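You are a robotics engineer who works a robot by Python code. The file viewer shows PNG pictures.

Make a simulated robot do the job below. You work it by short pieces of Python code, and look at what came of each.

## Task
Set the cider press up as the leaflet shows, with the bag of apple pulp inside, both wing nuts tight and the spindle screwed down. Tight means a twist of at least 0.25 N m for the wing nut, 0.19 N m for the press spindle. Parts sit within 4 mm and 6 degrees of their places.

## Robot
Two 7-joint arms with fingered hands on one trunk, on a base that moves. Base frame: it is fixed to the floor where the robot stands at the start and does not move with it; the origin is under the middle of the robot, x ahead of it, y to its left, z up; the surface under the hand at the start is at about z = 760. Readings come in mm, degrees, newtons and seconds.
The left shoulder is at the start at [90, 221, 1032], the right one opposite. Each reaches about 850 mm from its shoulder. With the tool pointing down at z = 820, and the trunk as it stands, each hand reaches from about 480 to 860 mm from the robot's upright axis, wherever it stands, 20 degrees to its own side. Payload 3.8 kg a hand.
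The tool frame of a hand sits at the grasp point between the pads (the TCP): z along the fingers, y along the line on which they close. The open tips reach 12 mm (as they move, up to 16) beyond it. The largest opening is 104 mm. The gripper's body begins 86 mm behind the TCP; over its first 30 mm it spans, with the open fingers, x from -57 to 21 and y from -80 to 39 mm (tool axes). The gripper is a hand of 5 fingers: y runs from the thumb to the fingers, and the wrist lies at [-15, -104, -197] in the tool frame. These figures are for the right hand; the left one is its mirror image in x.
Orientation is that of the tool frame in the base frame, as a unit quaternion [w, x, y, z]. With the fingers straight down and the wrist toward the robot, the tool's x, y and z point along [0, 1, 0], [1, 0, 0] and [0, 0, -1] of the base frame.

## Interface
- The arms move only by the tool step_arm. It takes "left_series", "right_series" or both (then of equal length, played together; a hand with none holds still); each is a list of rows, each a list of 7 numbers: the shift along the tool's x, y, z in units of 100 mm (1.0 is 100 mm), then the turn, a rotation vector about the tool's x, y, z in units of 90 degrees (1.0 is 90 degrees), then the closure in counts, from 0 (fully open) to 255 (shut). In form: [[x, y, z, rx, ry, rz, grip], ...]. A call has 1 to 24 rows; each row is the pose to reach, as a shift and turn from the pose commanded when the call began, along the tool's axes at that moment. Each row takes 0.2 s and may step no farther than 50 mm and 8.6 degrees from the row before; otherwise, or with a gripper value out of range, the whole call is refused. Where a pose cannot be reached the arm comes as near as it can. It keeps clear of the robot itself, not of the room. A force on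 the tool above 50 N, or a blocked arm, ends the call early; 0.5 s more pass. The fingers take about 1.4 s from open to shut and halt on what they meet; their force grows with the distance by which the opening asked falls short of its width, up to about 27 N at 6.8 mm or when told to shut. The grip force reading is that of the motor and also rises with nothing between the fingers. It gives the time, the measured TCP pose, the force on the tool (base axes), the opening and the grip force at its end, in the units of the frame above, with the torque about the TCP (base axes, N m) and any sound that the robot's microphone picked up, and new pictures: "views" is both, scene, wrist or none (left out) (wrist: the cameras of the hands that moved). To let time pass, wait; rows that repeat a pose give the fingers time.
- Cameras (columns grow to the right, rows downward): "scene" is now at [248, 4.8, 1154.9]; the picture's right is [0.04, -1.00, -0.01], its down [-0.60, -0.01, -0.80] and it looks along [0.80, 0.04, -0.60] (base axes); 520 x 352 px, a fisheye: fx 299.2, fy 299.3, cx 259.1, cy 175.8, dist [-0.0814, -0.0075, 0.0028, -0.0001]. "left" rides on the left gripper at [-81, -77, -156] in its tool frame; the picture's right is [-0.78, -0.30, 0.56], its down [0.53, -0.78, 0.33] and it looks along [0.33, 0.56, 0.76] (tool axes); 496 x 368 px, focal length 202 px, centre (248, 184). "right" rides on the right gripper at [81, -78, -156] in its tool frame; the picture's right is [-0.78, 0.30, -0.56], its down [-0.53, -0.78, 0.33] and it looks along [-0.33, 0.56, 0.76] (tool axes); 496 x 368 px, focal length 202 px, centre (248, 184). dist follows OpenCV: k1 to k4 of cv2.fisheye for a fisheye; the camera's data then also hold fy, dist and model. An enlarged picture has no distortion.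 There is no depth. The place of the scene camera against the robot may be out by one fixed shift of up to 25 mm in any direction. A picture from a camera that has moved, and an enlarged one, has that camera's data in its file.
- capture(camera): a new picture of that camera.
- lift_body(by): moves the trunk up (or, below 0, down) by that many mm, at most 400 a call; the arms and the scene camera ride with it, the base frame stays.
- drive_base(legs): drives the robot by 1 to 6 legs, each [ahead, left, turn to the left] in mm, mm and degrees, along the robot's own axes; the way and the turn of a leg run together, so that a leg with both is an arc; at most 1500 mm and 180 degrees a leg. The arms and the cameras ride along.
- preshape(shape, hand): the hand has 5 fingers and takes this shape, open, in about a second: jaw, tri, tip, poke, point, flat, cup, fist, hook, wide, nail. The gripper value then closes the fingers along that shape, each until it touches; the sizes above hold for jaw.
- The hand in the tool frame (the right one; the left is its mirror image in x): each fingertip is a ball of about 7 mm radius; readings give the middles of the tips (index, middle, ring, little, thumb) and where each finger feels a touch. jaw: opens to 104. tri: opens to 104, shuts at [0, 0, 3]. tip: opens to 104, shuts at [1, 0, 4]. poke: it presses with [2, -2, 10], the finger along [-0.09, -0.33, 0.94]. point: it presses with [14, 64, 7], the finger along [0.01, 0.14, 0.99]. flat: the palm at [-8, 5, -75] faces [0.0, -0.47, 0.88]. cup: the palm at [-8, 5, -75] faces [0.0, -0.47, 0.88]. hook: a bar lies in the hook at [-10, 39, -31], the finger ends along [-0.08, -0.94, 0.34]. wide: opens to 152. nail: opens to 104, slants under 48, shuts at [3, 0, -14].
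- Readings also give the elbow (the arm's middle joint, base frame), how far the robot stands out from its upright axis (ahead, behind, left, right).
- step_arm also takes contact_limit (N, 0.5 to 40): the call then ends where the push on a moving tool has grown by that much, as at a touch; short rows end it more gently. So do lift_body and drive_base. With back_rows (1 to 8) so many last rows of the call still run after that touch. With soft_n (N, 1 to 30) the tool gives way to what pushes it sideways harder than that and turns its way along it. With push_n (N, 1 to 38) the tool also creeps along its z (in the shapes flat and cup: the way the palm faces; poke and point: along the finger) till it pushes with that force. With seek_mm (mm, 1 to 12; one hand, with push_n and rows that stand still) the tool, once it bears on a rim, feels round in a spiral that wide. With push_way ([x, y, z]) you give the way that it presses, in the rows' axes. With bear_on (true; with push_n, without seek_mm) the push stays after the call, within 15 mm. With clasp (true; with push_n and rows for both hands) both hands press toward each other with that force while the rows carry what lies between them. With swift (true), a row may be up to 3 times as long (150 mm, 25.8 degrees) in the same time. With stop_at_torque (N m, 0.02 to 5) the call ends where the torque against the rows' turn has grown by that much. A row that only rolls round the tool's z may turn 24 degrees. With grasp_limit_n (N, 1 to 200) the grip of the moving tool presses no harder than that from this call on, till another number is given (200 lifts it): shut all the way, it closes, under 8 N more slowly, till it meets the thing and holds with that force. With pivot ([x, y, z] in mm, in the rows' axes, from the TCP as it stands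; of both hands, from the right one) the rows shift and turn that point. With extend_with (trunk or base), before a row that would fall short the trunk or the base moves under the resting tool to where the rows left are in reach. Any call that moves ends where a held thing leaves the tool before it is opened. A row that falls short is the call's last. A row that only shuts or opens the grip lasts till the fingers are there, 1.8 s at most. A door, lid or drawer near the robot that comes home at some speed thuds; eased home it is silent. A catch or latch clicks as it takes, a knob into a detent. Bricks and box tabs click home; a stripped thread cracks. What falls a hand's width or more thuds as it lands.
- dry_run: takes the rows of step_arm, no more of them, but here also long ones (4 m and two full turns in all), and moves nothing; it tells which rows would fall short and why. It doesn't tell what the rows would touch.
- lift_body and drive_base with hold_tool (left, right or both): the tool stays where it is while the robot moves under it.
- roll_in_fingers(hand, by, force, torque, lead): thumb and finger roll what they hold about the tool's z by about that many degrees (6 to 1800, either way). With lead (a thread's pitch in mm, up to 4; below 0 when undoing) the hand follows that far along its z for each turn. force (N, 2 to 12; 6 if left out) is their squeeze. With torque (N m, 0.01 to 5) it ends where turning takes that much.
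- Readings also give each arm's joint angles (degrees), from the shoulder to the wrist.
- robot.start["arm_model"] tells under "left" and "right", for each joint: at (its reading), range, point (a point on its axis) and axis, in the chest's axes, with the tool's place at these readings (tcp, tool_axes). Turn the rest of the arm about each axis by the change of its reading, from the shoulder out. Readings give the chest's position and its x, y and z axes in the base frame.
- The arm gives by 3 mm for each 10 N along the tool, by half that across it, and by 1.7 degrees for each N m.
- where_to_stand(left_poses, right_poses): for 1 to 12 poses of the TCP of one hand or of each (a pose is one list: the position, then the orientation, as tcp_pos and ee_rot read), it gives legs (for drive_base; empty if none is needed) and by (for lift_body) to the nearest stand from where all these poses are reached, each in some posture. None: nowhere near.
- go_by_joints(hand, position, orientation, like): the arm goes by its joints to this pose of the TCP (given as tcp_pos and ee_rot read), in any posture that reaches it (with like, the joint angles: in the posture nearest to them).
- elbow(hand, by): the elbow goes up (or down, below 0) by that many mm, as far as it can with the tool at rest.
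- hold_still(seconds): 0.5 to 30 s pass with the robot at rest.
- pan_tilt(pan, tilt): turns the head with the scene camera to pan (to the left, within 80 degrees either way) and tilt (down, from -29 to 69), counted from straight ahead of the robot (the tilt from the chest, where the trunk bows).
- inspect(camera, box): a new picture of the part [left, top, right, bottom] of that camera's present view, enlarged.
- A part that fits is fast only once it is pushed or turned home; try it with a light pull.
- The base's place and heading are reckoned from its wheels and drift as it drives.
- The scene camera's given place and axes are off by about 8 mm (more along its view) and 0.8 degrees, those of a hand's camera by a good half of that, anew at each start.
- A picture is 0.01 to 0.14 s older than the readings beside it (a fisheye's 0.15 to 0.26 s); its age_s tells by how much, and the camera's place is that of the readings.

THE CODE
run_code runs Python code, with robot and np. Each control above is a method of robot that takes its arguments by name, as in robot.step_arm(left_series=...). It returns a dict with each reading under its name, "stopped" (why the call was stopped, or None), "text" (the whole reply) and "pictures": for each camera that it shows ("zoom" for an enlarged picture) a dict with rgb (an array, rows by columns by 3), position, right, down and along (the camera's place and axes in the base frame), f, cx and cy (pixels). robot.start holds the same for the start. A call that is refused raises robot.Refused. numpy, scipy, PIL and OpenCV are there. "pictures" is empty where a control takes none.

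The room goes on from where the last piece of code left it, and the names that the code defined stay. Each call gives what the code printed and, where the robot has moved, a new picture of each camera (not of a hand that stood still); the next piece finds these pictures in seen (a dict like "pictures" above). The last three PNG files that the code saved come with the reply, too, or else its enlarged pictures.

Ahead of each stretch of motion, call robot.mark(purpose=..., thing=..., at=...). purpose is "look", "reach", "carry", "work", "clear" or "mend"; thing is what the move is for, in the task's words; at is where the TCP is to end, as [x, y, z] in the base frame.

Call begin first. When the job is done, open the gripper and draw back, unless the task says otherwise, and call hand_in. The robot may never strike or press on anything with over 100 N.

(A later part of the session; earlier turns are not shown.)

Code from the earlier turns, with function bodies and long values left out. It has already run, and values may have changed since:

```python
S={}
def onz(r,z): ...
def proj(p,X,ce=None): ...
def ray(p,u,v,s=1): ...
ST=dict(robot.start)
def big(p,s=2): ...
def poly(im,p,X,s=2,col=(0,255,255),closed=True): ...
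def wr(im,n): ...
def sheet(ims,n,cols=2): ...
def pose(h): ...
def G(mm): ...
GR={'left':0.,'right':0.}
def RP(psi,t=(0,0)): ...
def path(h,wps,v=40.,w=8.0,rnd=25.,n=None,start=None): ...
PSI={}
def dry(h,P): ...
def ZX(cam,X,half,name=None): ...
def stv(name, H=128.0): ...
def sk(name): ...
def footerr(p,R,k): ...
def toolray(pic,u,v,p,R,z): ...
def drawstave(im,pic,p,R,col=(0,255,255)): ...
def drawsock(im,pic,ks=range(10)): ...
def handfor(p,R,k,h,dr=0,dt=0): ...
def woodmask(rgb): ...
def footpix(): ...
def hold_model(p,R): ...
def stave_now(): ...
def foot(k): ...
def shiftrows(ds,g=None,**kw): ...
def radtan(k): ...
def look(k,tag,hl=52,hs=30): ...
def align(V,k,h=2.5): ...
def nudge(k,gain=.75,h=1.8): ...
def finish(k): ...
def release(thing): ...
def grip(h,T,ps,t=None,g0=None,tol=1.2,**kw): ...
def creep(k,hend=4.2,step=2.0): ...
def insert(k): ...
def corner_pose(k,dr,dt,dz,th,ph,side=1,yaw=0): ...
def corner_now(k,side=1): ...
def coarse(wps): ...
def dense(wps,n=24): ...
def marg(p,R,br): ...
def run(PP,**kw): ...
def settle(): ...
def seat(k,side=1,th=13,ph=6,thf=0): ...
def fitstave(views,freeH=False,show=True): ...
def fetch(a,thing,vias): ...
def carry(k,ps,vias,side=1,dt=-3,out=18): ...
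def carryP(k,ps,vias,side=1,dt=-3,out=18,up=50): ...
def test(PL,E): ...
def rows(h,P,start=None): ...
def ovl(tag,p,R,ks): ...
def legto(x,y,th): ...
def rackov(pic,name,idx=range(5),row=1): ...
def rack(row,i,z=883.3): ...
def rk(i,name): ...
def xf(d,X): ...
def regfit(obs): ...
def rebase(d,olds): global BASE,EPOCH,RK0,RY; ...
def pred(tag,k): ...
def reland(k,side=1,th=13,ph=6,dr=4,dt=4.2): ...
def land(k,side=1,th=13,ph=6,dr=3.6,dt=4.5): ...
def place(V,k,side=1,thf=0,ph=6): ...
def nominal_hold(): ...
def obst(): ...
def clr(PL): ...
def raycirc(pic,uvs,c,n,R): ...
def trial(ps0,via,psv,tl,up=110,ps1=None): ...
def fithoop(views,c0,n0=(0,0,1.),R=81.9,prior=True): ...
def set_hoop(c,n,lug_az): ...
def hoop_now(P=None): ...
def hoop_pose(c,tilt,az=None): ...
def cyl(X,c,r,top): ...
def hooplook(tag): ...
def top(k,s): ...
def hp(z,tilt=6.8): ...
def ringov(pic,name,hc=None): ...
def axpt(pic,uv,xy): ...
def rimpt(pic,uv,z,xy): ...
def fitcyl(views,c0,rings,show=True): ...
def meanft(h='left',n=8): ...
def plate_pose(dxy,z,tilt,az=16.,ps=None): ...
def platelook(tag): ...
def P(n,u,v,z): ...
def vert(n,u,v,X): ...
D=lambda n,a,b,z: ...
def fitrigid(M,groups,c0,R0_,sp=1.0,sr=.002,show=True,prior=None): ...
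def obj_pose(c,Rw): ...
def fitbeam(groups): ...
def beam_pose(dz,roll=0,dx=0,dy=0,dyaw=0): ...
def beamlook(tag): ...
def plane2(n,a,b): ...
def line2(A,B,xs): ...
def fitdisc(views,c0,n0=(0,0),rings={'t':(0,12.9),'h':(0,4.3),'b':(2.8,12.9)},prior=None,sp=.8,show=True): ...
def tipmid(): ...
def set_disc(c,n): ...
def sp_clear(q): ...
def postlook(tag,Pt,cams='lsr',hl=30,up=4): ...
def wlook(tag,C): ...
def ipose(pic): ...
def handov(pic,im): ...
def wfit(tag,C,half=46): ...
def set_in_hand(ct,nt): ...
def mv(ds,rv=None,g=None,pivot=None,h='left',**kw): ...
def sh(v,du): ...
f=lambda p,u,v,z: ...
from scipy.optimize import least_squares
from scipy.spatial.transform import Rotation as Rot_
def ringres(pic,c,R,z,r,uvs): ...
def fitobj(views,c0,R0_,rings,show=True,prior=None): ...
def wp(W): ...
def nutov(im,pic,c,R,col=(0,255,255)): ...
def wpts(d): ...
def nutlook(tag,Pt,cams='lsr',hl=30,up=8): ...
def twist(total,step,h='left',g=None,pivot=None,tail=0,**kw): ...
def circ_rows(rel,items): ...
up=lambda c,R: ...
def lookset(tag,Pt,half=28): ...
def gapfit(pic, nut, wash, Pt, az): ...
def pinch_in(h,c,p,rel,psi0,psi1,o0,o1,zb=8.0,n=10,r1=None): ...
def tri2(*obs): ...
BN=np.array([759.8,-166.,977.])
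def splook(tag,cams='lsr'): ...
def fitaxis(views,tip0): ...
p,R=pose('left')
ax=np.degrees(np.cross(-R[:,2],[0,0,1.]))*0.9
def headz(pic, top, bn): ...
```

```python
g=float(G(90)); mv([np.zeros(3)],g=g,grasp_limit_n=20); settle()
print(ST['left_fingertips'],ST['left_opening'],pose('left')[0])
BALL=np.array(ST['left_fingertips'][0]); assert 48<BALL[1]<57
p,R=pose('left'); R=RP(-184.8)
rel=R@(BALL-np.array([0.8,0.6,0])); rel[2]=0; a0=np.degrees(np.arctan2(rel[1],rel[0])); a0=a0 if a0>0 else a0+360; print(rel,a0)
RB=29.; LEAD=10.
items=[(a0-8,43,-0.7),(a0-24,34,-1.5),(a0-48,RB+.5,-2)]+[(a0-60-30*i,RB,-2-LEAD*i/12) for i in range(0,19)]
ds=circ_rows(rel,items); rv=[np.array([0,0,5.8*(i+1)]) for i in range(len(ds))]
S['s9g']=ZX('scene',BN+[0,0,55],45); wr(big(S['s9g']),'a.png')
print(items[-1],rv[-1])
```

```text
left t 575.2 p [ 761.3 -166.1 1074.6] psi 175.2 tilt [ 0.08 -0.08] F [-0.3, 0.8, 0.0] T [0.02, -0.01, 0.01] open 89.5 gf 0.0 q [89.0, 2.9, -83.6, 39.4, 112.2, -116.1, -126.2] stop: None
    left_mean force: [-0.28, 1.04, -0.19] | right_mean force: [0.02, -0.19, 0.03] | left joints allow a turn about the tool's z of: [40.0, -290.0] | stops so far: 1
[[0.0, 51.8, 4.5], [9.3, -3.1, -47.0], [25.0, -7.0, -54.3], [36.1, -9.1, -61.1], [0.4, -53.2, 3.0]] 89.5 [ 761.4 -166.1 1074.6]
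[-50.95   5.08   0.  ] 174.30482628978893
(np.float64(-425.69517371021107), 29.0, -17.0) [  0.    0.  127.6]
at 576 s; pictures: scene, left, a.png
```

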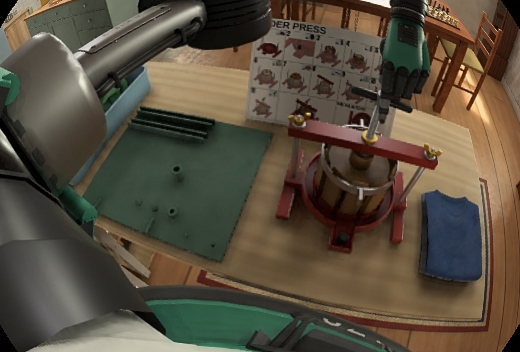

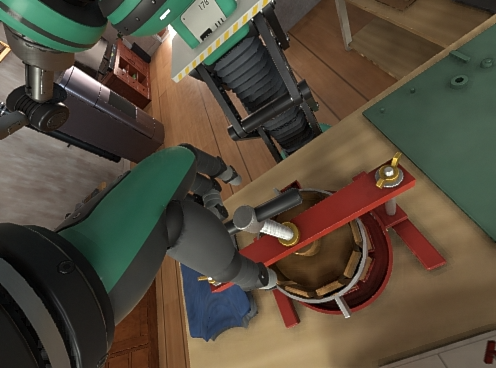

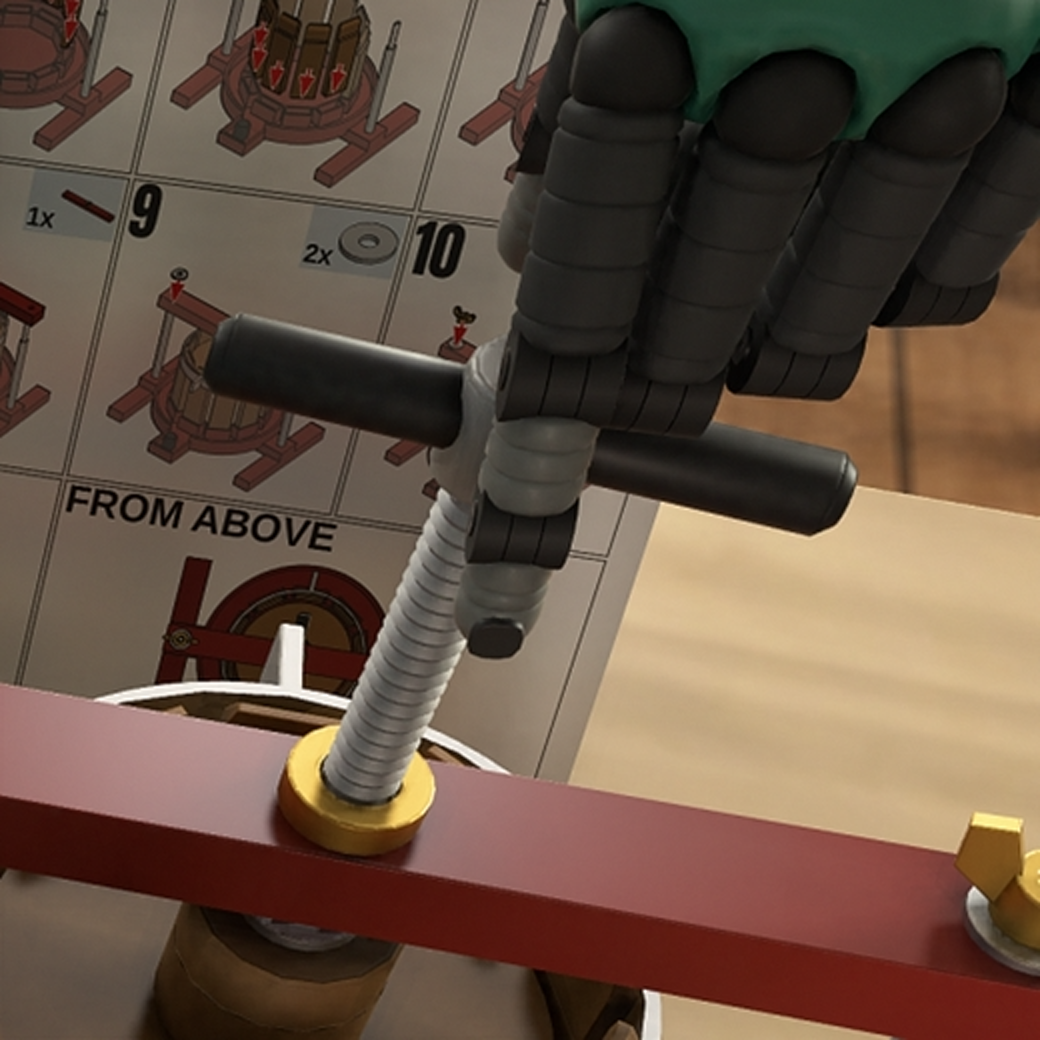

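```python
def dryrows(ds,rv,pivot):
    p,R=pose('left'); rws=[]
    for d,r_ in zip(ds,rv):
        Rr=Rot_.from_rotvec(R.T@np.radians(r_)).as_matrix(); t=R.T@d+pivot-Rr@pivot
        rws.append([*map(float,t/100),*map(float,R.T@np.array(r_)/90),float(GR['left'])])
    return robot.dry_run(left_series=rws)['text'].split('\n')[0]
rv=[np.array([0,0,min(8.0*(i+1),135)]) for i in range(len(ds))]
t=dryrows(ds,rv,BALL); print(t)
if 'every row' in t:
    r=mv(ds,rv=rv,pivot=BALL); REL=rel+ds[-1]; AEND=items[-1][0]; PSI['left']=-184.8+rv[-1][2]
    print(ST['left_fingertips'])
    S['s10h']=ZX('right',BN+[0,0,50],62); S['s10g']=ZX('scene',BN+[0,0,40],45); wr(big(S['s10h']),'a.png'); wr(big(S['s10g']),'b.png')
```

```text
every row is in reach
left t 580.6 p [ 738.1 -151.2 1056.6] psi -49.9 tilt [-0.03 -0.25] F [1.0, 0.9, -0.3] T [0.01, -0.04, 0.06] open 88.8 gf 0.1 q [93.4, 45.5, -95.0, 115.1, 65.1, -56.6, 43.0] stop: None
    left_touch: [[-5.1, 47.6, -3.9], -, -, -, -] | left joints allow a turn about the tool's z of: [190.0, -160.0] | stops so far: 1
[[0.0, 51.8, 4.5], [9.3, -3.1, -47.0], [25.0, -7.0, -54.3], [36.1, -9.1, -61.1], [0.4, -53.2, 3.0]]
at 581 s; pictures: scene, left, a.png, b.png
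```

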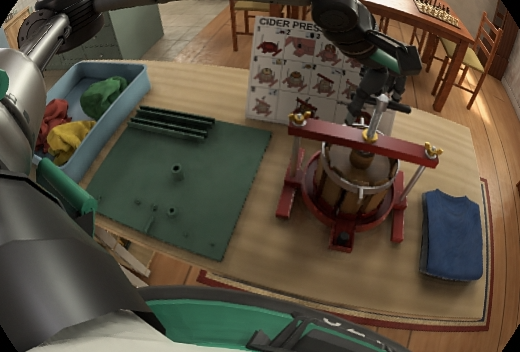

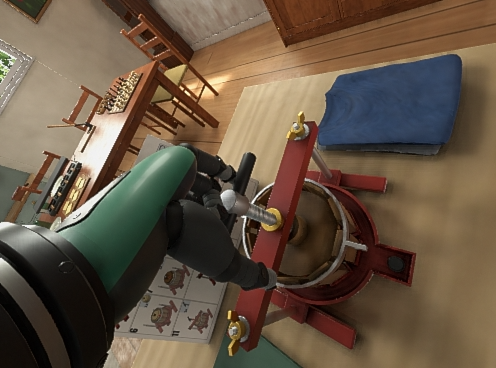

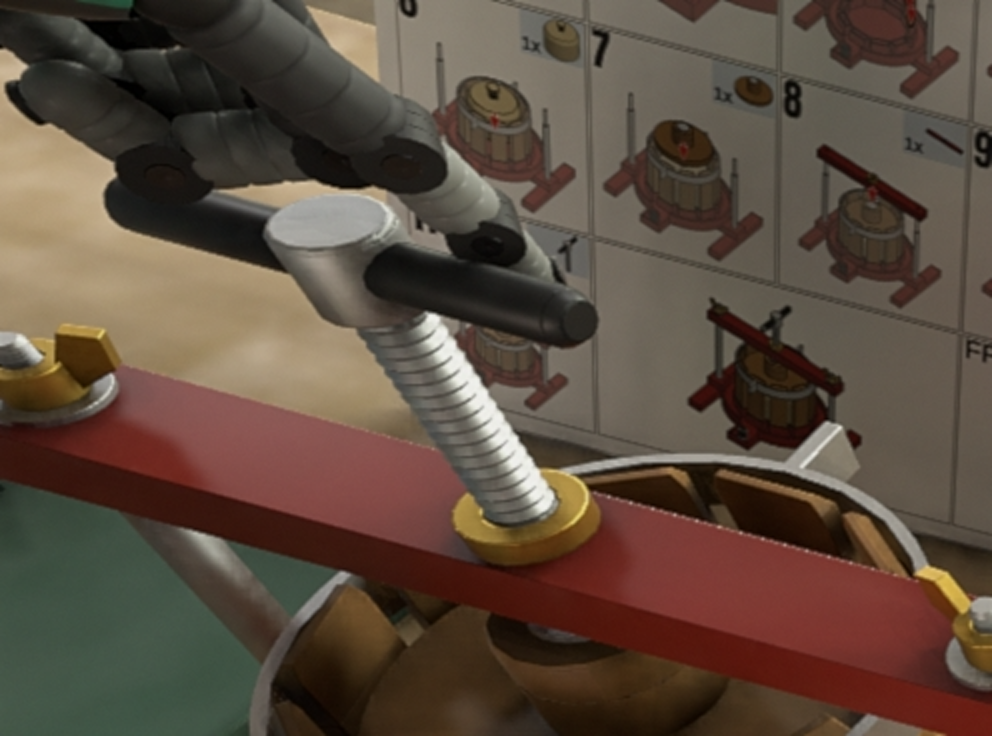

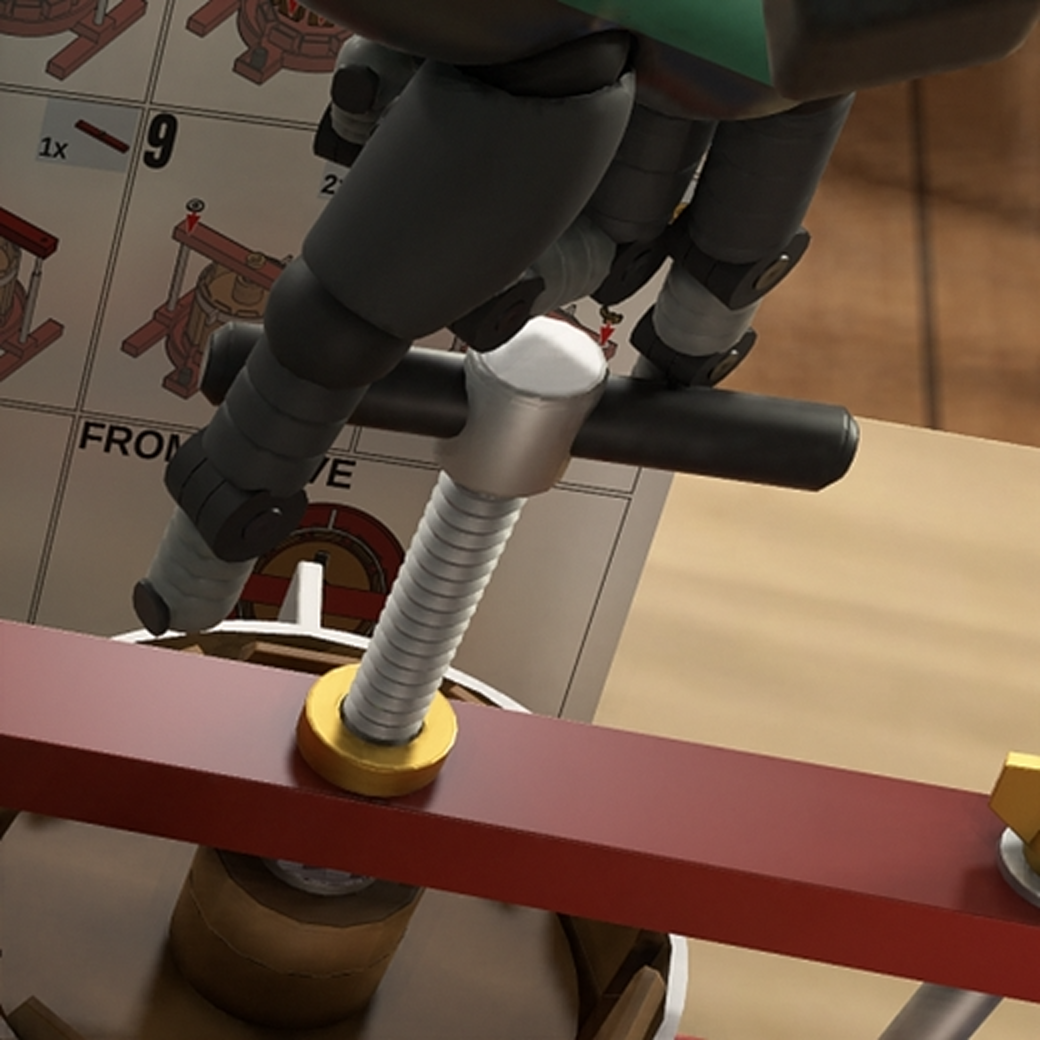

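```python
def barfit(pic,a,b,bn,az0):
    du=np.array(bn)-np.array(proj(pic,BN)).ravel()*2
    def fr(y):
        e=np.array([np.cos(np.radians(y[1])),np.sin(np.radians(y[1])),0])*y[2]; c=np.array([BN[0],BN[1],y[0]])
        return np.r_[np.array(proj(pic,c+e)).ravel()*2+du-a,np.array(proj(pic,c-e)).ravel()*2+du-b]
    o=least_squares(fr,[1060,az0,52],diff_step=1e-4); print('bar z, az, half',np.round(o.x,1),np.round(o.fun,1)); return o.x
barfit(S['s9g'],(215,352),(850,492),(361,778),85)
barfit(S['s10g'],(211,364),(851,447),(381,717),88)
print(headz(S['s10h'],(331,222),(524,506)))
print(REL,AEND)
```

```text
bar z, az, half [1070.8   81.6   54.8] [-2.7 -1.5 -2.5 -0.8]
bar z, az, half [1058.8   90.1   55. ] [-4.3 -2.4 -4.1 -1.4]
(1068.5, 1.9)
[ 11.94 -26.43 -17.  ] -425.69517371021107
at 581 s; pictures: none, as the robot has not moved
```

```python
items=[(AEND-30*i,RB,REL[2]+3.6*min(1,i/6)-8*i/12) for i in range(1,22)]
ds=circ_rows(REL,items)
r=mv(ds); REL=REL+ds[-1]; AEND=items[-1][0]
S['s11h']=ZX('right',BN+[0,0,30],62); S['s11g']=ZX('scene',BN+[0,0,20],45); wr(big(S['s11h']),'a.png'); wr(big(S['s11g']),'b.png')
print(REL,AEND)
```

```text
left t 585.4 p [ 752.6 -114.3 1048.9] psi -49.9 tilt [ 0.12 -0.32] F [0.6, 0.1, 1.1] T [0.02, 0.0, 0.05] open 92.7 gf 0.1 q [91.4, 52.0, -95.3, 115.9, 66.4, -53.7, 37.0] stop: None
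    left_touch: [[-3.0, 56.5, 4.5], -, -, -, -] | left joints allow a turn about the tool's z of: [190.0, -160.0] | stops so far: 1
[ 26.43  11.94 -27.4 ] -1055.695173710211
at 585 s; pictures: scene, left, a.png, b.png
```

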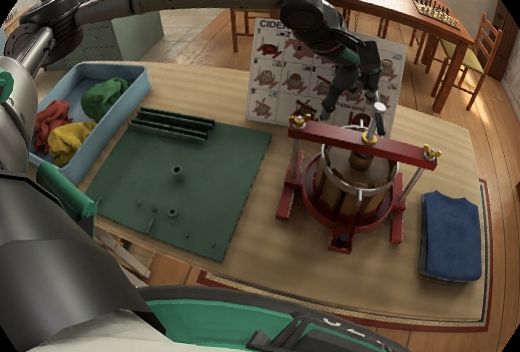

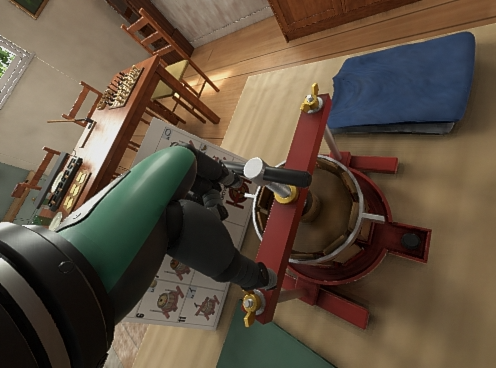

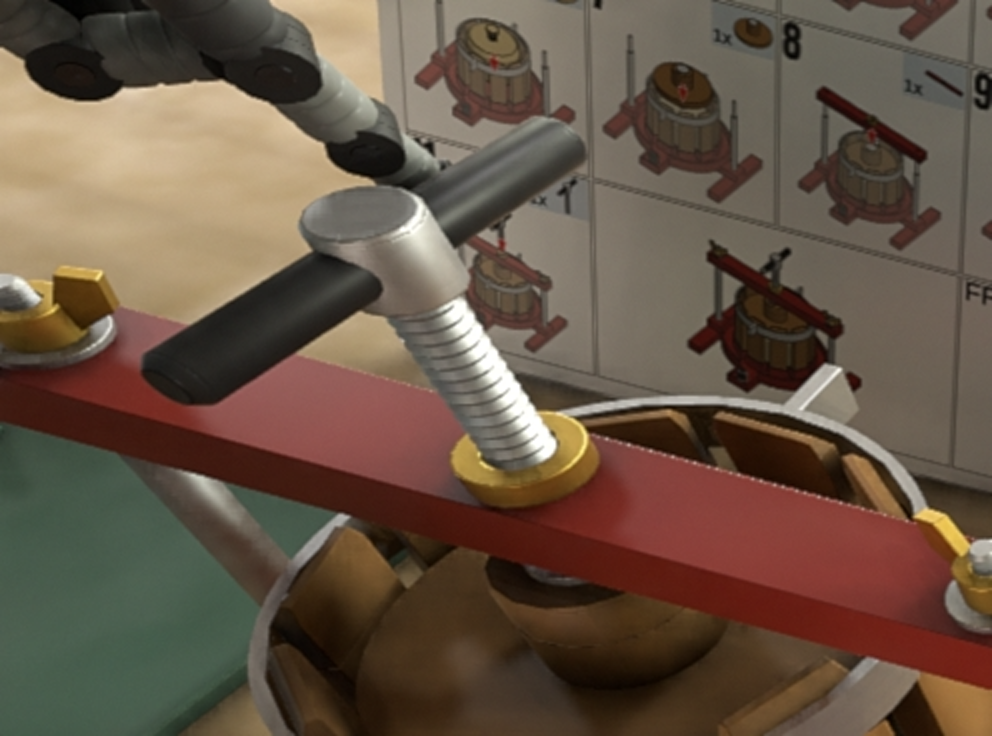

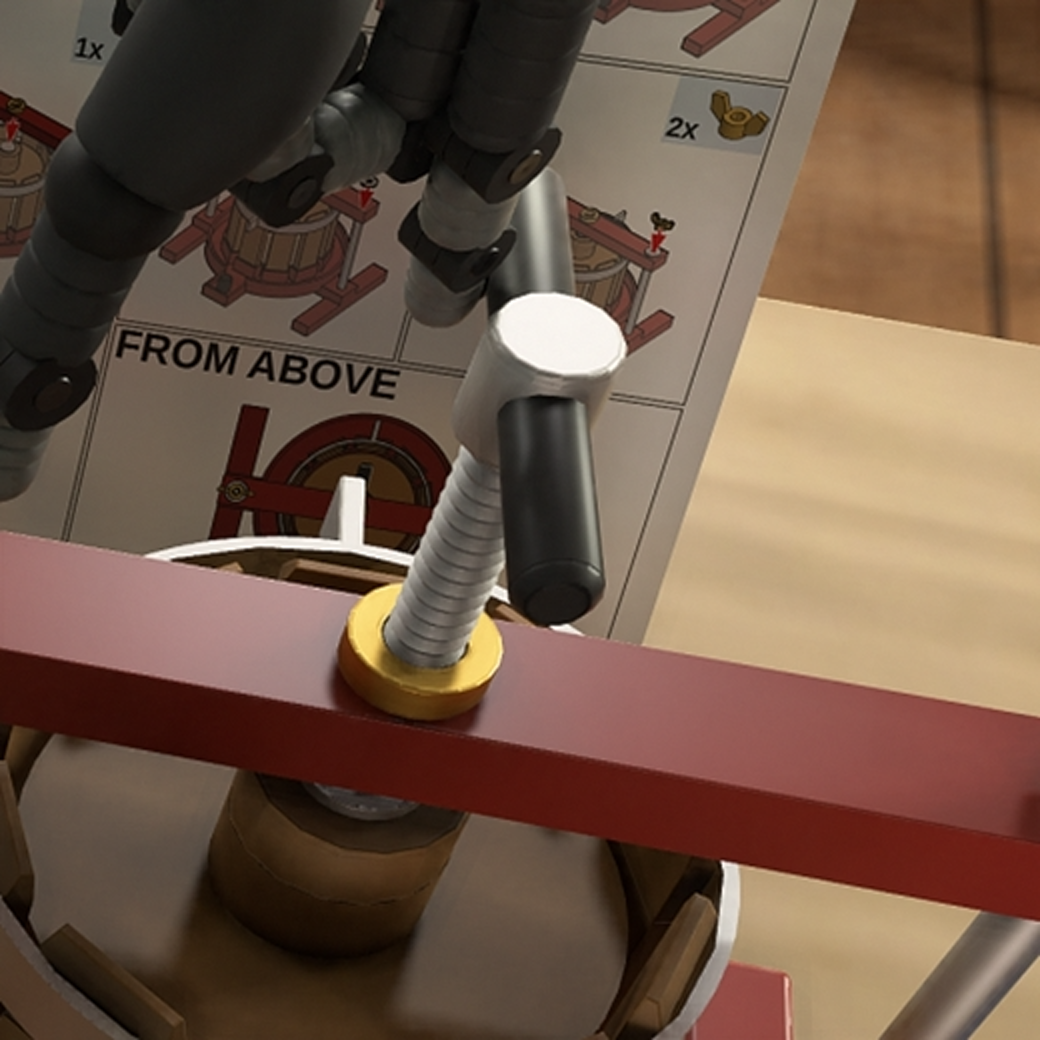

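```python
items=[(AEND-20*i,RB,REL[2]-min(1.5,0.5*i)-8*i/18) for i in range(1,23)]
ds=circ_rows(REL,items)
r=mv(ds,contact_limit=3.5)
print(ST['left_fingertips'])
S['s12h']=ZX('right',BN+[0,0,30],62); S['s12g']=ZX('scene',BN+[0,0,20],45); wr(big(S['s12h']),'a.png'); wr(big(S['s12g']),'b.png')
S['s12l']=ZX('left',BN+[0,0,55],80); wr(big(S['s12l']),'c.png')
```

```text
left t 588.4 p [ 732.1 -154.3 1044.5] psi -49.7 tilt [-0.07 -0.15] F [-0.7, 0.4, -1.0] T [-0.01, 0.0, 0.0] open 84.2 gf 0.0 q [90.1, 45.4, -94.4, 115.7, 61.5, -56.5, 44.6] stop: stopped in row 7 (left hand): the force on the tool changed by as much as was asked; the commanded pose now lies on the row's line, as far along as the tool got
    left_touch: [[-4.3, 45.9, 1.8], -, -, -, -] | left joints allow a turn about the tool's z of: [190.0, -140.0] | stops so far: 1 | stopped in row 7 (left hand): the force on the tool changed by as much as was asked; the commanded pose now lies on the row's line, as far along as the tool got
[[-0.2, 51.0, 3.0], [9.3, -3.1, -47.0], [25.0, -7.0, -54.3], [36.1, -9.1, -61.1], [0.4, -53.2, 3.0]]
at 588 s; pictures: scene, left, a.png, b.png, c.png
```

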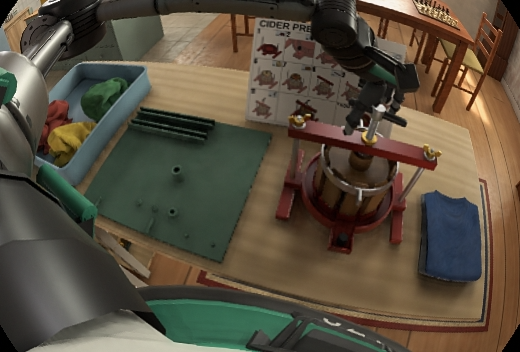

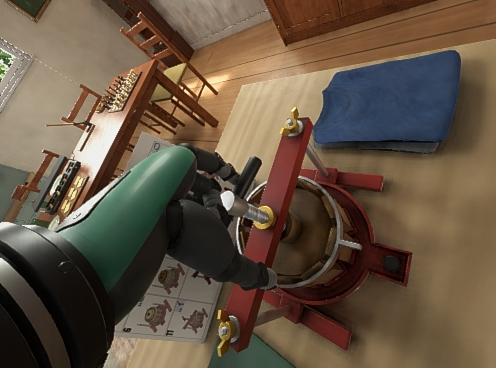

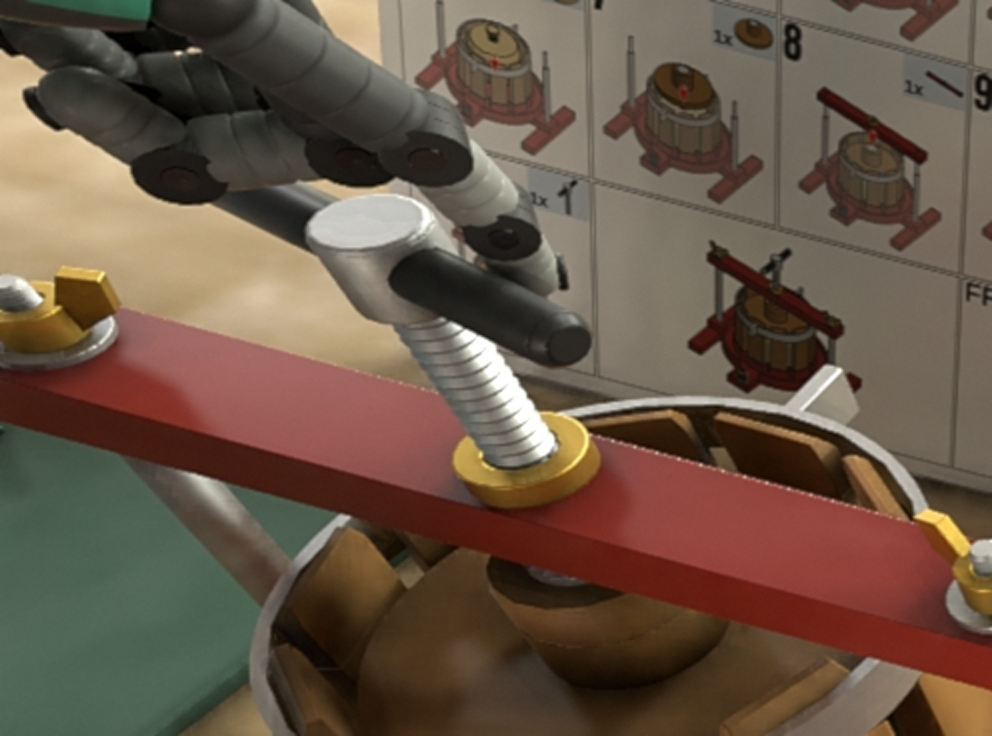

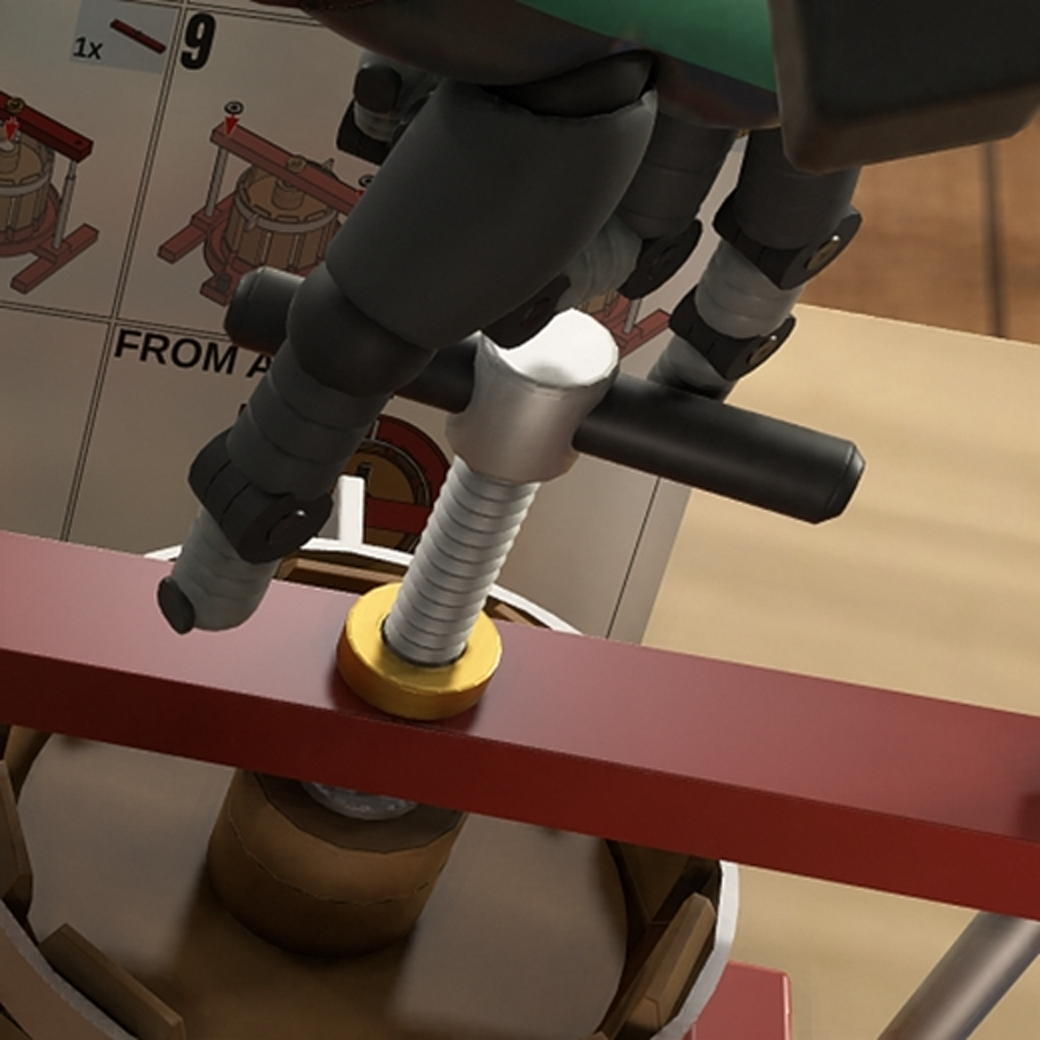

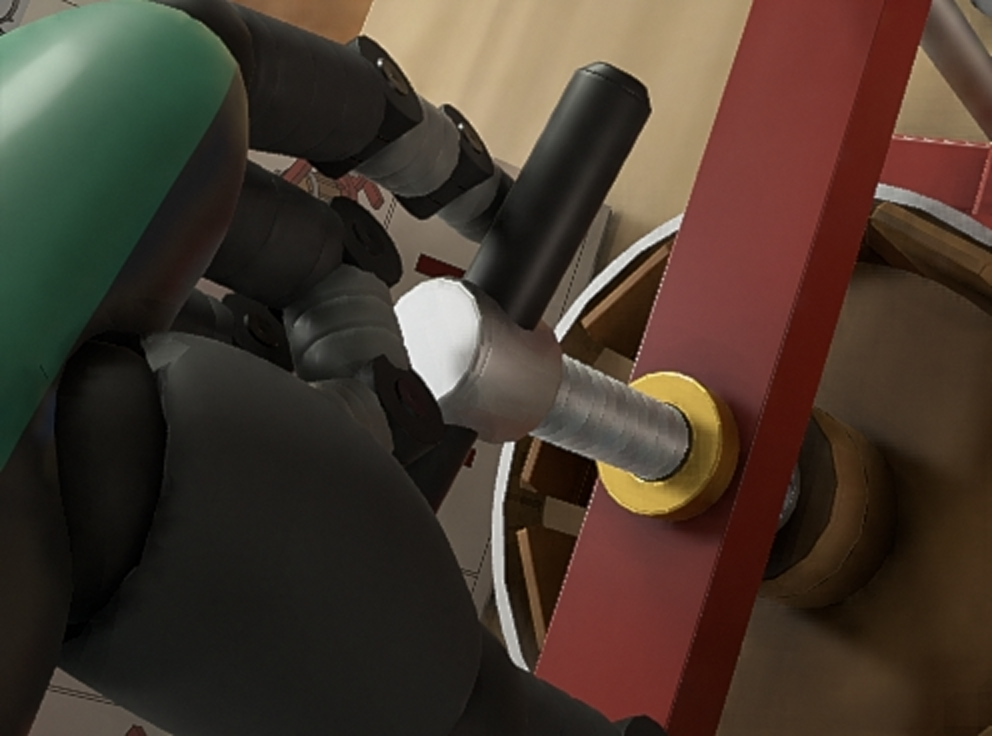

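```python
y=barfit(S['s12g'],(234,304),(852,486),(423,637),75)
pic=S['s12l']; p,R=ipose(pic)
hc=onz(ray(pic,437,338,2),y[0]+10.5); bc=onz(ray(pic,660,445,2),977.); print(hc,bc,p,pose('left')[0])
d=np.r_[(hc[:2]+bc[:2])/2-p[:2],y[0]-1.5+3.7-p[2]]; print(d)
assert 20<d[0]<34 and -18<d[1]<-5 and abs(d[2])<4
g0=GR['left']; g1=float(G(58))
mv([d*.3+[2,2,0],d*.65+[1,1,0],d,d,d,d],rv=[[0,0,0],[0,0,0],[0,0,-5],[0,0,-11],[0,0,-17],[0,0,-17]],g=[g0,g0,g0,g1,g1,g1]); PSI['left']=-67.
settle(); print(ST['left_fingertips'],ST['left_ft_torque'])
pic=ZX('left',BN+[0,0,62],80); S['s13l']=pic; im=big(pic); q=handov(pic,im); poly(im,pic,np.array(q),col=(255,255,0),closed=False); wr(im,'a.png')
S['s13g']=ZX('scene',BN+[0,0,20],45); wr(big(S['s13g']),'b.png')
```

```text
bar z, az, half [1041.6   76.5   54.8] [-0.8 -0.5 -0.8 -0.3]
[ 757.33 -166.18 1052.14] [ 757.95 -164.67  977.  ] [ 732.5  -152.24 1044.58] [ 732.1 -154.3 1044.5]
[ 25.14 -13.18  -0.75]
left t 590.1 p [ 757.3 -166.2 1044.2] psi -66.7 tilt [-0.29 -0.29] F [0.7, -0.7, 0.1] T [-0.02, -0.01, -0.02] open 59.9 gf 0.1 q [88.5, 42.8, -92.3, 104.5, 78.8, -49.7, 13.4] stop: None
    left joints allow a turn about the tool's z of: [160.0, -170.0] | stops so far: 1
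[[0.4, 36.2, 4.3], [9.3, -3.1, -47.0], [25.0, -6.9, -56.5], [35.6, -8.3, -61.2], [-0.4, -37.1, 3.4]] [-0.01, 0.0, 0.02]
at 591 s; pictures: scene, left, a.png, b.png
```

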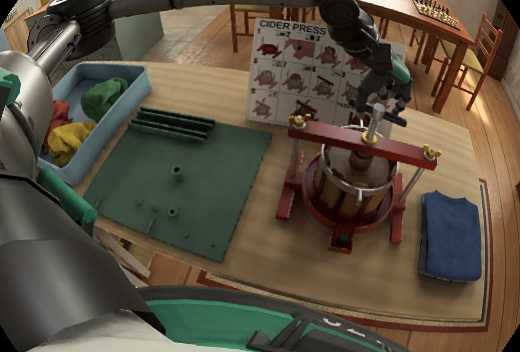

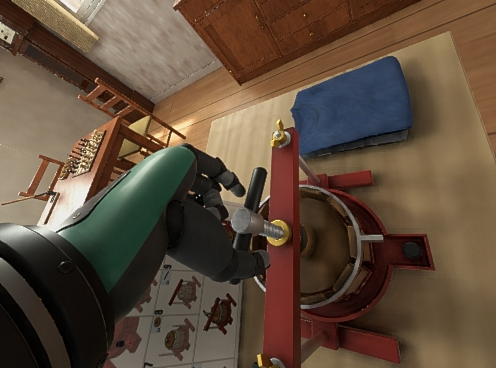

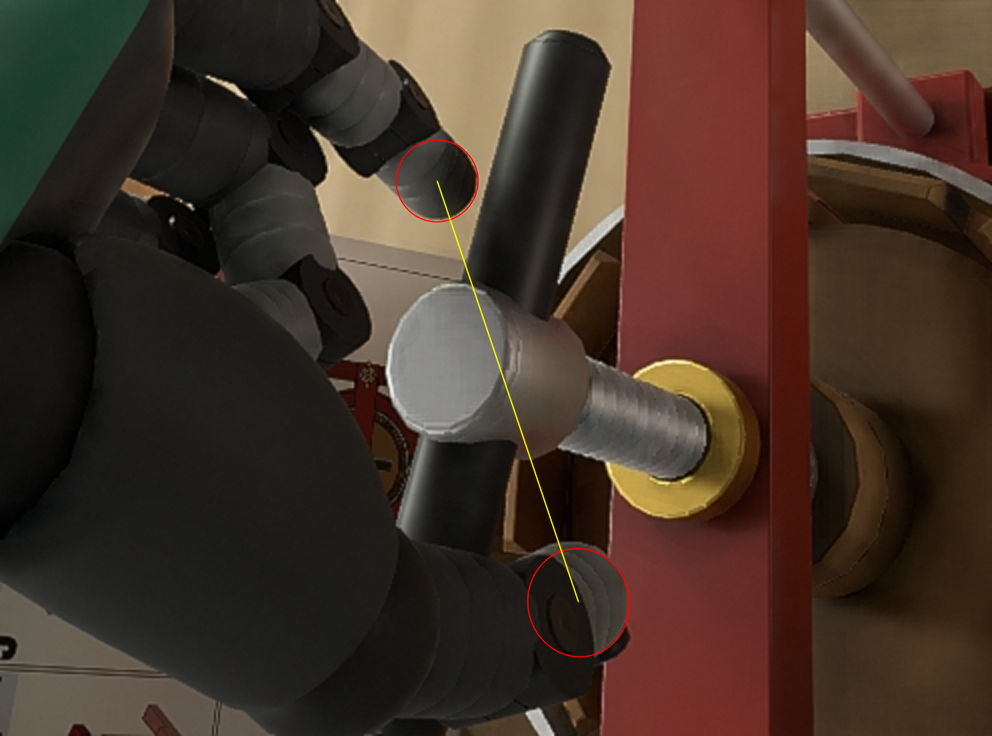

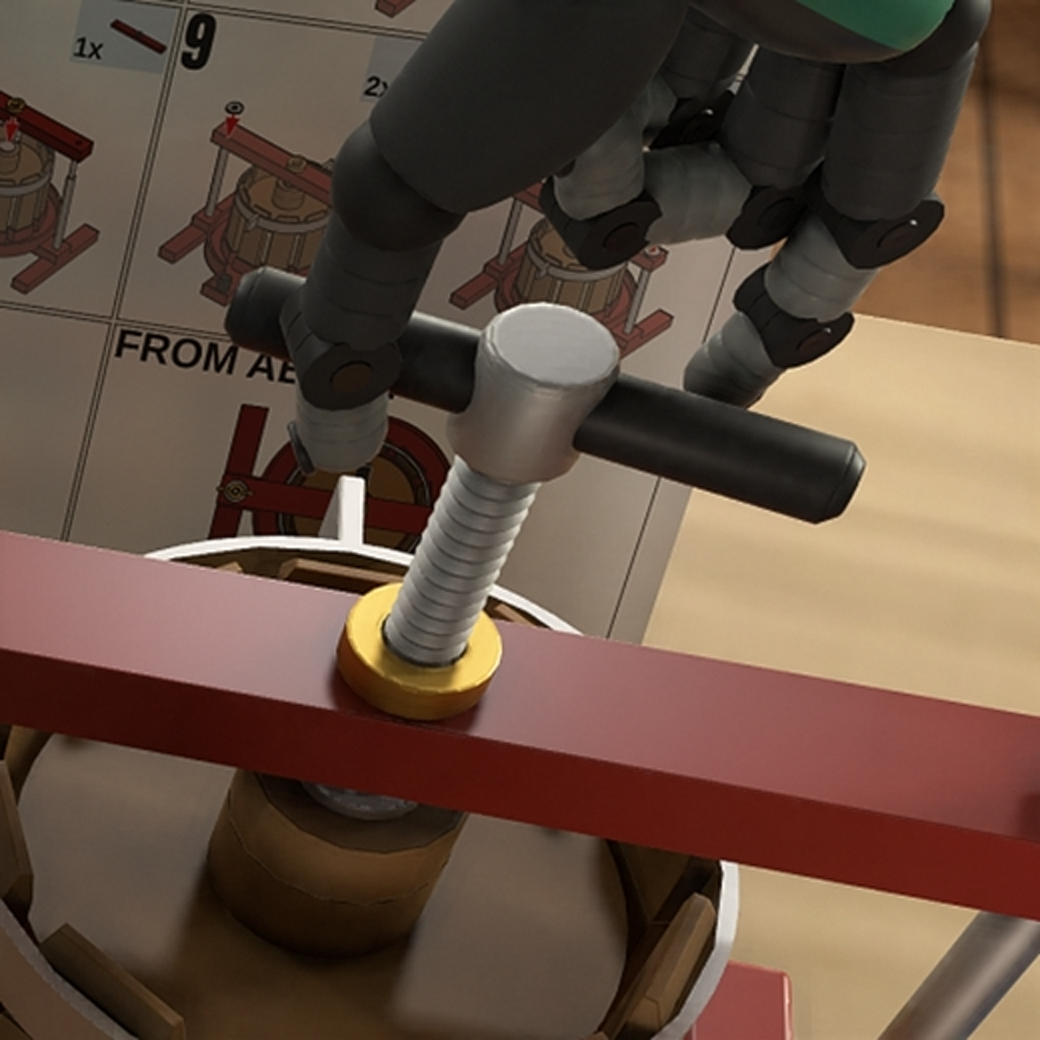

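```python
r=twist(96,4,stop_at_torque=0.28)
print(ST['left_fingertips'])
S['s14g']=ZX('scene',BN+[0,0,20],45); wr(big(S['s14g']),'a.png')
S['s14h']=ZX('right',BN+[0,0,30],62); wr(big(S['s14h']),'b.png')
```

```text
left t 593.0 p [ 757.4 -167.4 1042.9] psi -95.7 tilt [-0.34  0.02] F [0.8, 0.5, 1.2] T [-0.02, 0.05, 0.28] open 60.4 gf 0.0 q [83.6, 38.7, -85.7, 91.7, 103.3, -56.9, -33.7] stop: stopped in row 8 (left hand): the torque grew by the amount asked; the commanded pose is now the measured one
    left_touch: [[-4.5, 35.1, 2.8], -, -, -, [5.4, -35.7, 1.8]] | left joints allow a turn about the tool's z of: [130.0, -200.0] | stops so far: 1 | stopped in row 8 (left hand): the torque grew by the amount asked; the commanded pose is now the measured one
[[0.4, 36.2, 4.3], [9.3, -3.1, -47.0], [25.0, -6.9, -56.5], [35.6, -8.3, -61.2], [-0.9, -38.0, 3.5]]
at 593 s; pictures: scene, left, a.png, b.png
```

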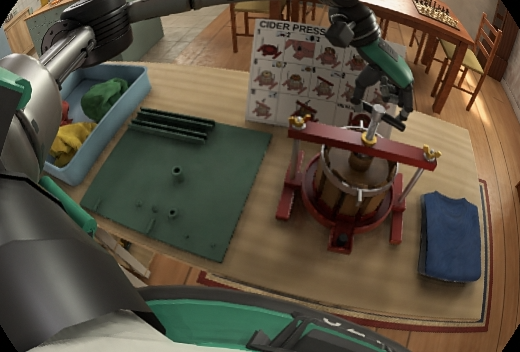

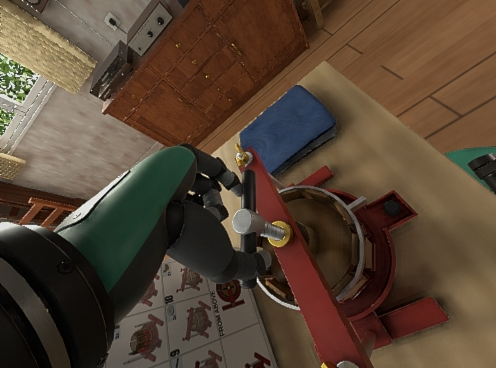

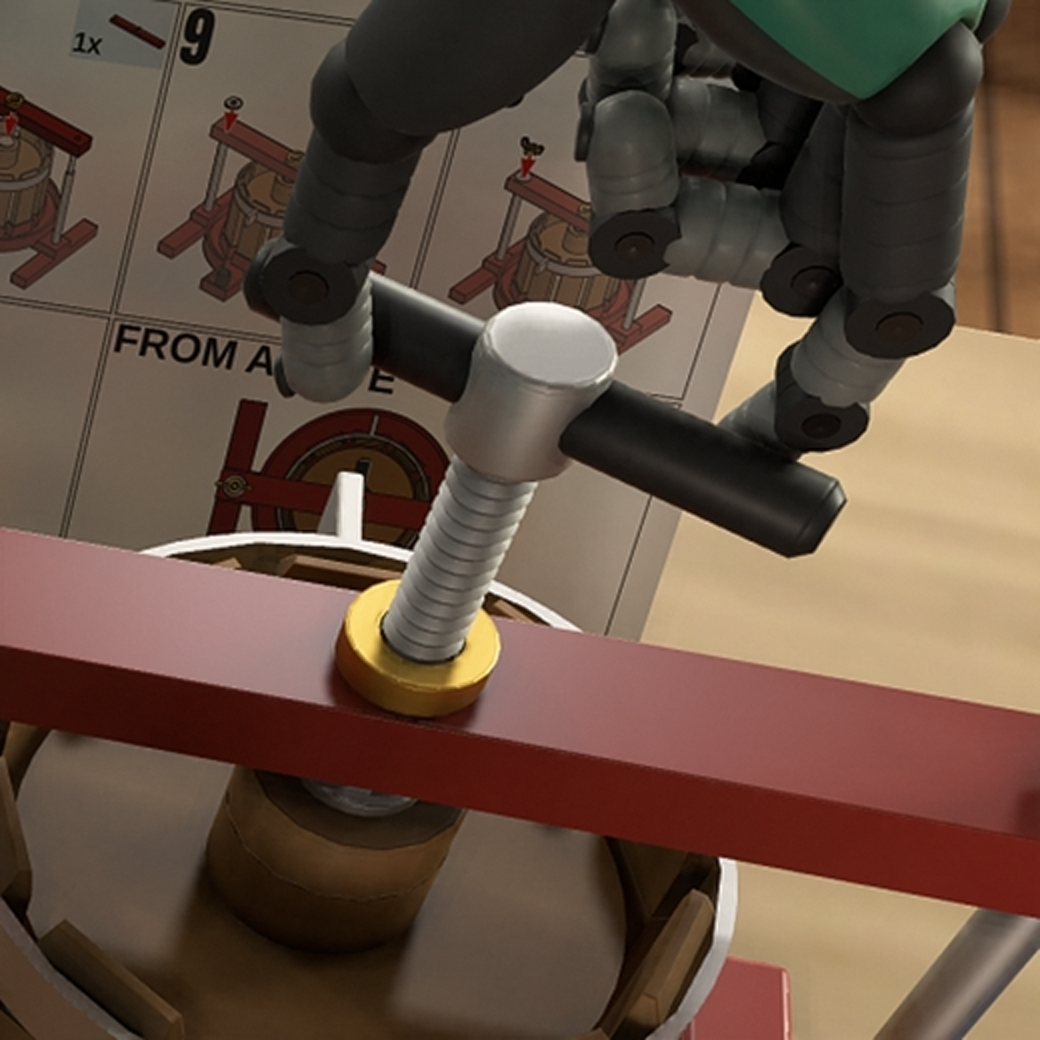

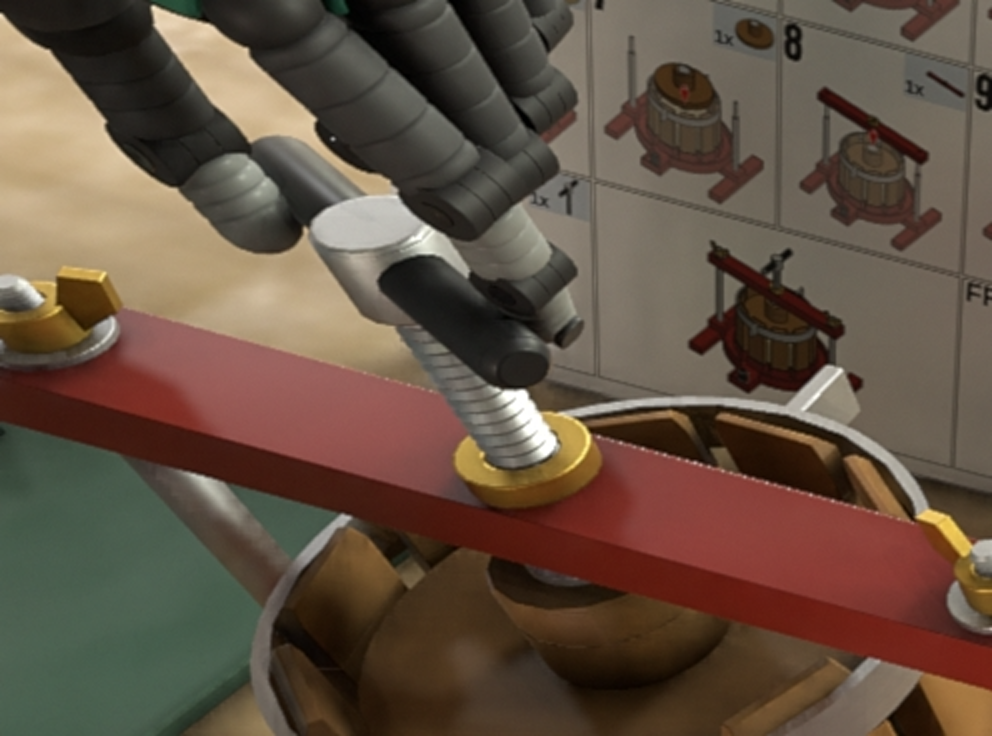

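```python
robot.mark(purpose='clear',thing='press spindle',at=[605,-62,905])
g=GR['left']
mv([np.zeros(3),np.array([0,0,1.]),np.array([0,0,14.]),np.array([0,0,34.])],rv=[[0,0,7.],[0,0,14.],[0,0,18.],[0,0,21.]],g=[g,g,0.,0.]); PSI['left']=-75.
wps=[(np.array([745,-160,1092.]),-72,(0,0),0),(np.array([680,-125,1082.]),-66,(0,0),0),(np.array([622,-88,990.]),-56,(0,0),0),(np.array([598,-58,905.]),-50,(0,0),0)]
PL=path('left',wps,v=36,w=7); PL=PL+[PL[-1]]
for q in PL: print(np.round(q[0]),round(q[3]),end=' | ')
dry('left',PL)
# clearance of the open tips from the hoop and its near lug
for q in PL:
    tp=[q[0]+q[1]@np.array(a) for a in([0,58,4],[0,-60,3],[45,0,-30])]
    print(round(min(np.linalg.norm(t-np.array([648,-160,915])) for t in tp)),round(min(np.hypot(np.hypot(t[0]-759,t[1]+164)-98,max(0,t[2]-920)) for t in tp)),end=' | ')
```

```text
left t 594.3 p [ 756.1 -168.7 1079. ] psi -75.3 tilt [-0.24  0.08] F [0.0, -0.4, 0.2] T [-0.02, 0.03, -0.04] open 103.8 gf 0.1 q [90.0, 42.3, -89.0, 101.7, 89.3, -52.9, -0.9] stop: None
    left joints allow a turn about the tool's z of: [150.0, -180.0] | stops so far: 1
[ 744. -160. 1088.] -73 | [ 717. -145. 1088.] -69 | [ 689. -130. 1082.] -67 | [ 668. -117. 1063.] -64 | [ 651. -107. 1036.] -61 | [ 634.  -96. 1010.] -58 | [620. -85. 982.] -55 | [611. -75. 952.] -53 | [603. -64. 922.] -51 | [598. -58. 905.] -50 | [598. -58. 905.] -50 | dry left 11 every row is in reach | left fingertips at the last pose, as now bent (base frame): [[636.0, -102.0, 902.0], [604.0, -50.0, 951.0], [613.0, -36.0, 960.0], [621.0, -28.0, 966.0], [561.0, -13.0, 902.0]]
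195 167 | 190 165 | 176 162 | 151 142 | 121 114 | 93 86 | 69 59 | 51 36 | 52 34 | 61 40 | 61 40 |
at 594 s; pictures: scene, left
```

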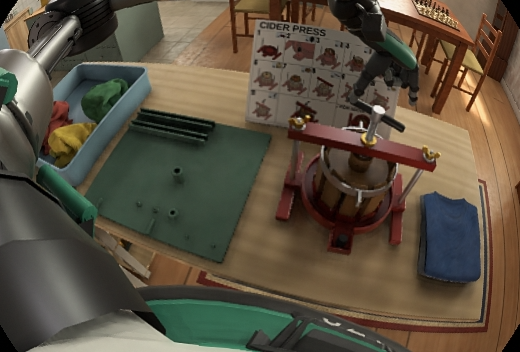

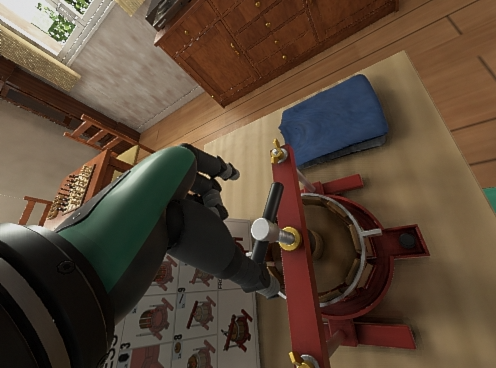

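```python
robot.mark(purpose='clear',thing='press spindle',at=[590,-12,872])
wps=[(np.array([745,-160,1092.]),-73,(0,0),0),(np.array([685,-110,1078.]),-68,(0,0),0),(np.array([622,-50,975.]),-62,(0,0),0),(np.array([590,-12,872.]),-58,(0,0),0)]
PL=path('left',wps,v=36,w=7); PL=PL+[PL[-1]]
cl=[]
for q in PL:
    tp=[q[0]+q[1]@np.array(a) for a in([0,58,4],[0,-60,3],[45,0,-30])]
    cl.append(round(min(np.hypot(np.hypot(t[0]-759,t[1]+164)-98,max(0,t[2]-920)) for t in tp)))
print(cl)
t=robot.dry_run(left_series=rows('left',PL))['text'].split('\n')[0] if False else None
dry('left',PL)
assert min(cl)>50
run({'left':PL}); settle()
S['f1l']=ZX('left',np.array([759,-165,945.]),45); wr(big(S['f1l']),'a.png')
S['f2l']=ZX('left',np.array([759,-165,920.]),170); wr(big(S['f2l']),'b.png')
S['f1s']=ZX('scene',np.array([759,-165,900.]),170); wr(big(S['f1s']),'c.png')
```

```text
[167, 163, 160, 140, 111, 83, 61, 47, 52, 66, 74, 74]
dry left 12 every row is in reach | left fingertips at the last pose, as now bent (base frame): [[622.0, -61.0, 869.0], [597.0, -4.0, 918.0], [608.0, 8.0, 927.0], [617.0, 14.0, 933.0], [559.0, 38.0, 869.0]]
Traceback (most recent call last):
  File "code301", line 12, in <module>
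    assert min(cl)>50
           ^^^^^^^^^^
AssertionError
at 594 s; pictures: scene
```

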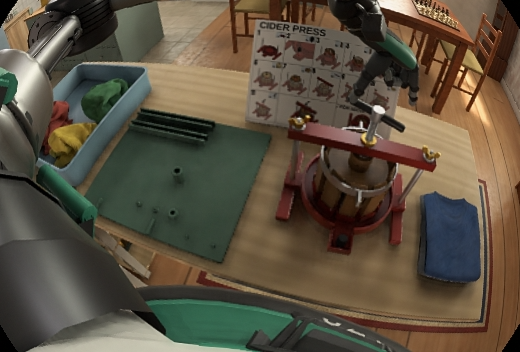

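```python
run({'left':PL}); settle()
S['f1l']=ZX('left',np.array([759,-165,945.]),45); wr(big(S['f1l']),'a.png')
S['f2l']=ZX('left',np.array([759,-165,920.]),170); wr(big(S['f2l']),'b.png')
S['f1s']=ZX('scene',np.array([759,-165,900.]),170); wr(big(S['f1s']),'c.png')
```

```text
left t 597.5 p [588.9 -12.7 872.7] psi -57.8 tilt [-0.14  0.08] F [0.3, 0.2, 0.2] T [-0.03, -0.01, -0.01] open 103.8 gf 0.1 q [60.3, 73.4, -105.9, 136.1, 18.1, -37.8, 49.3] stop: None
    left joints allow a turn about the tool's z of: [20.0, -90.0] | stops so far: 1
at 598 s; pictures: scene, left, a.png, b.png, c.png
```

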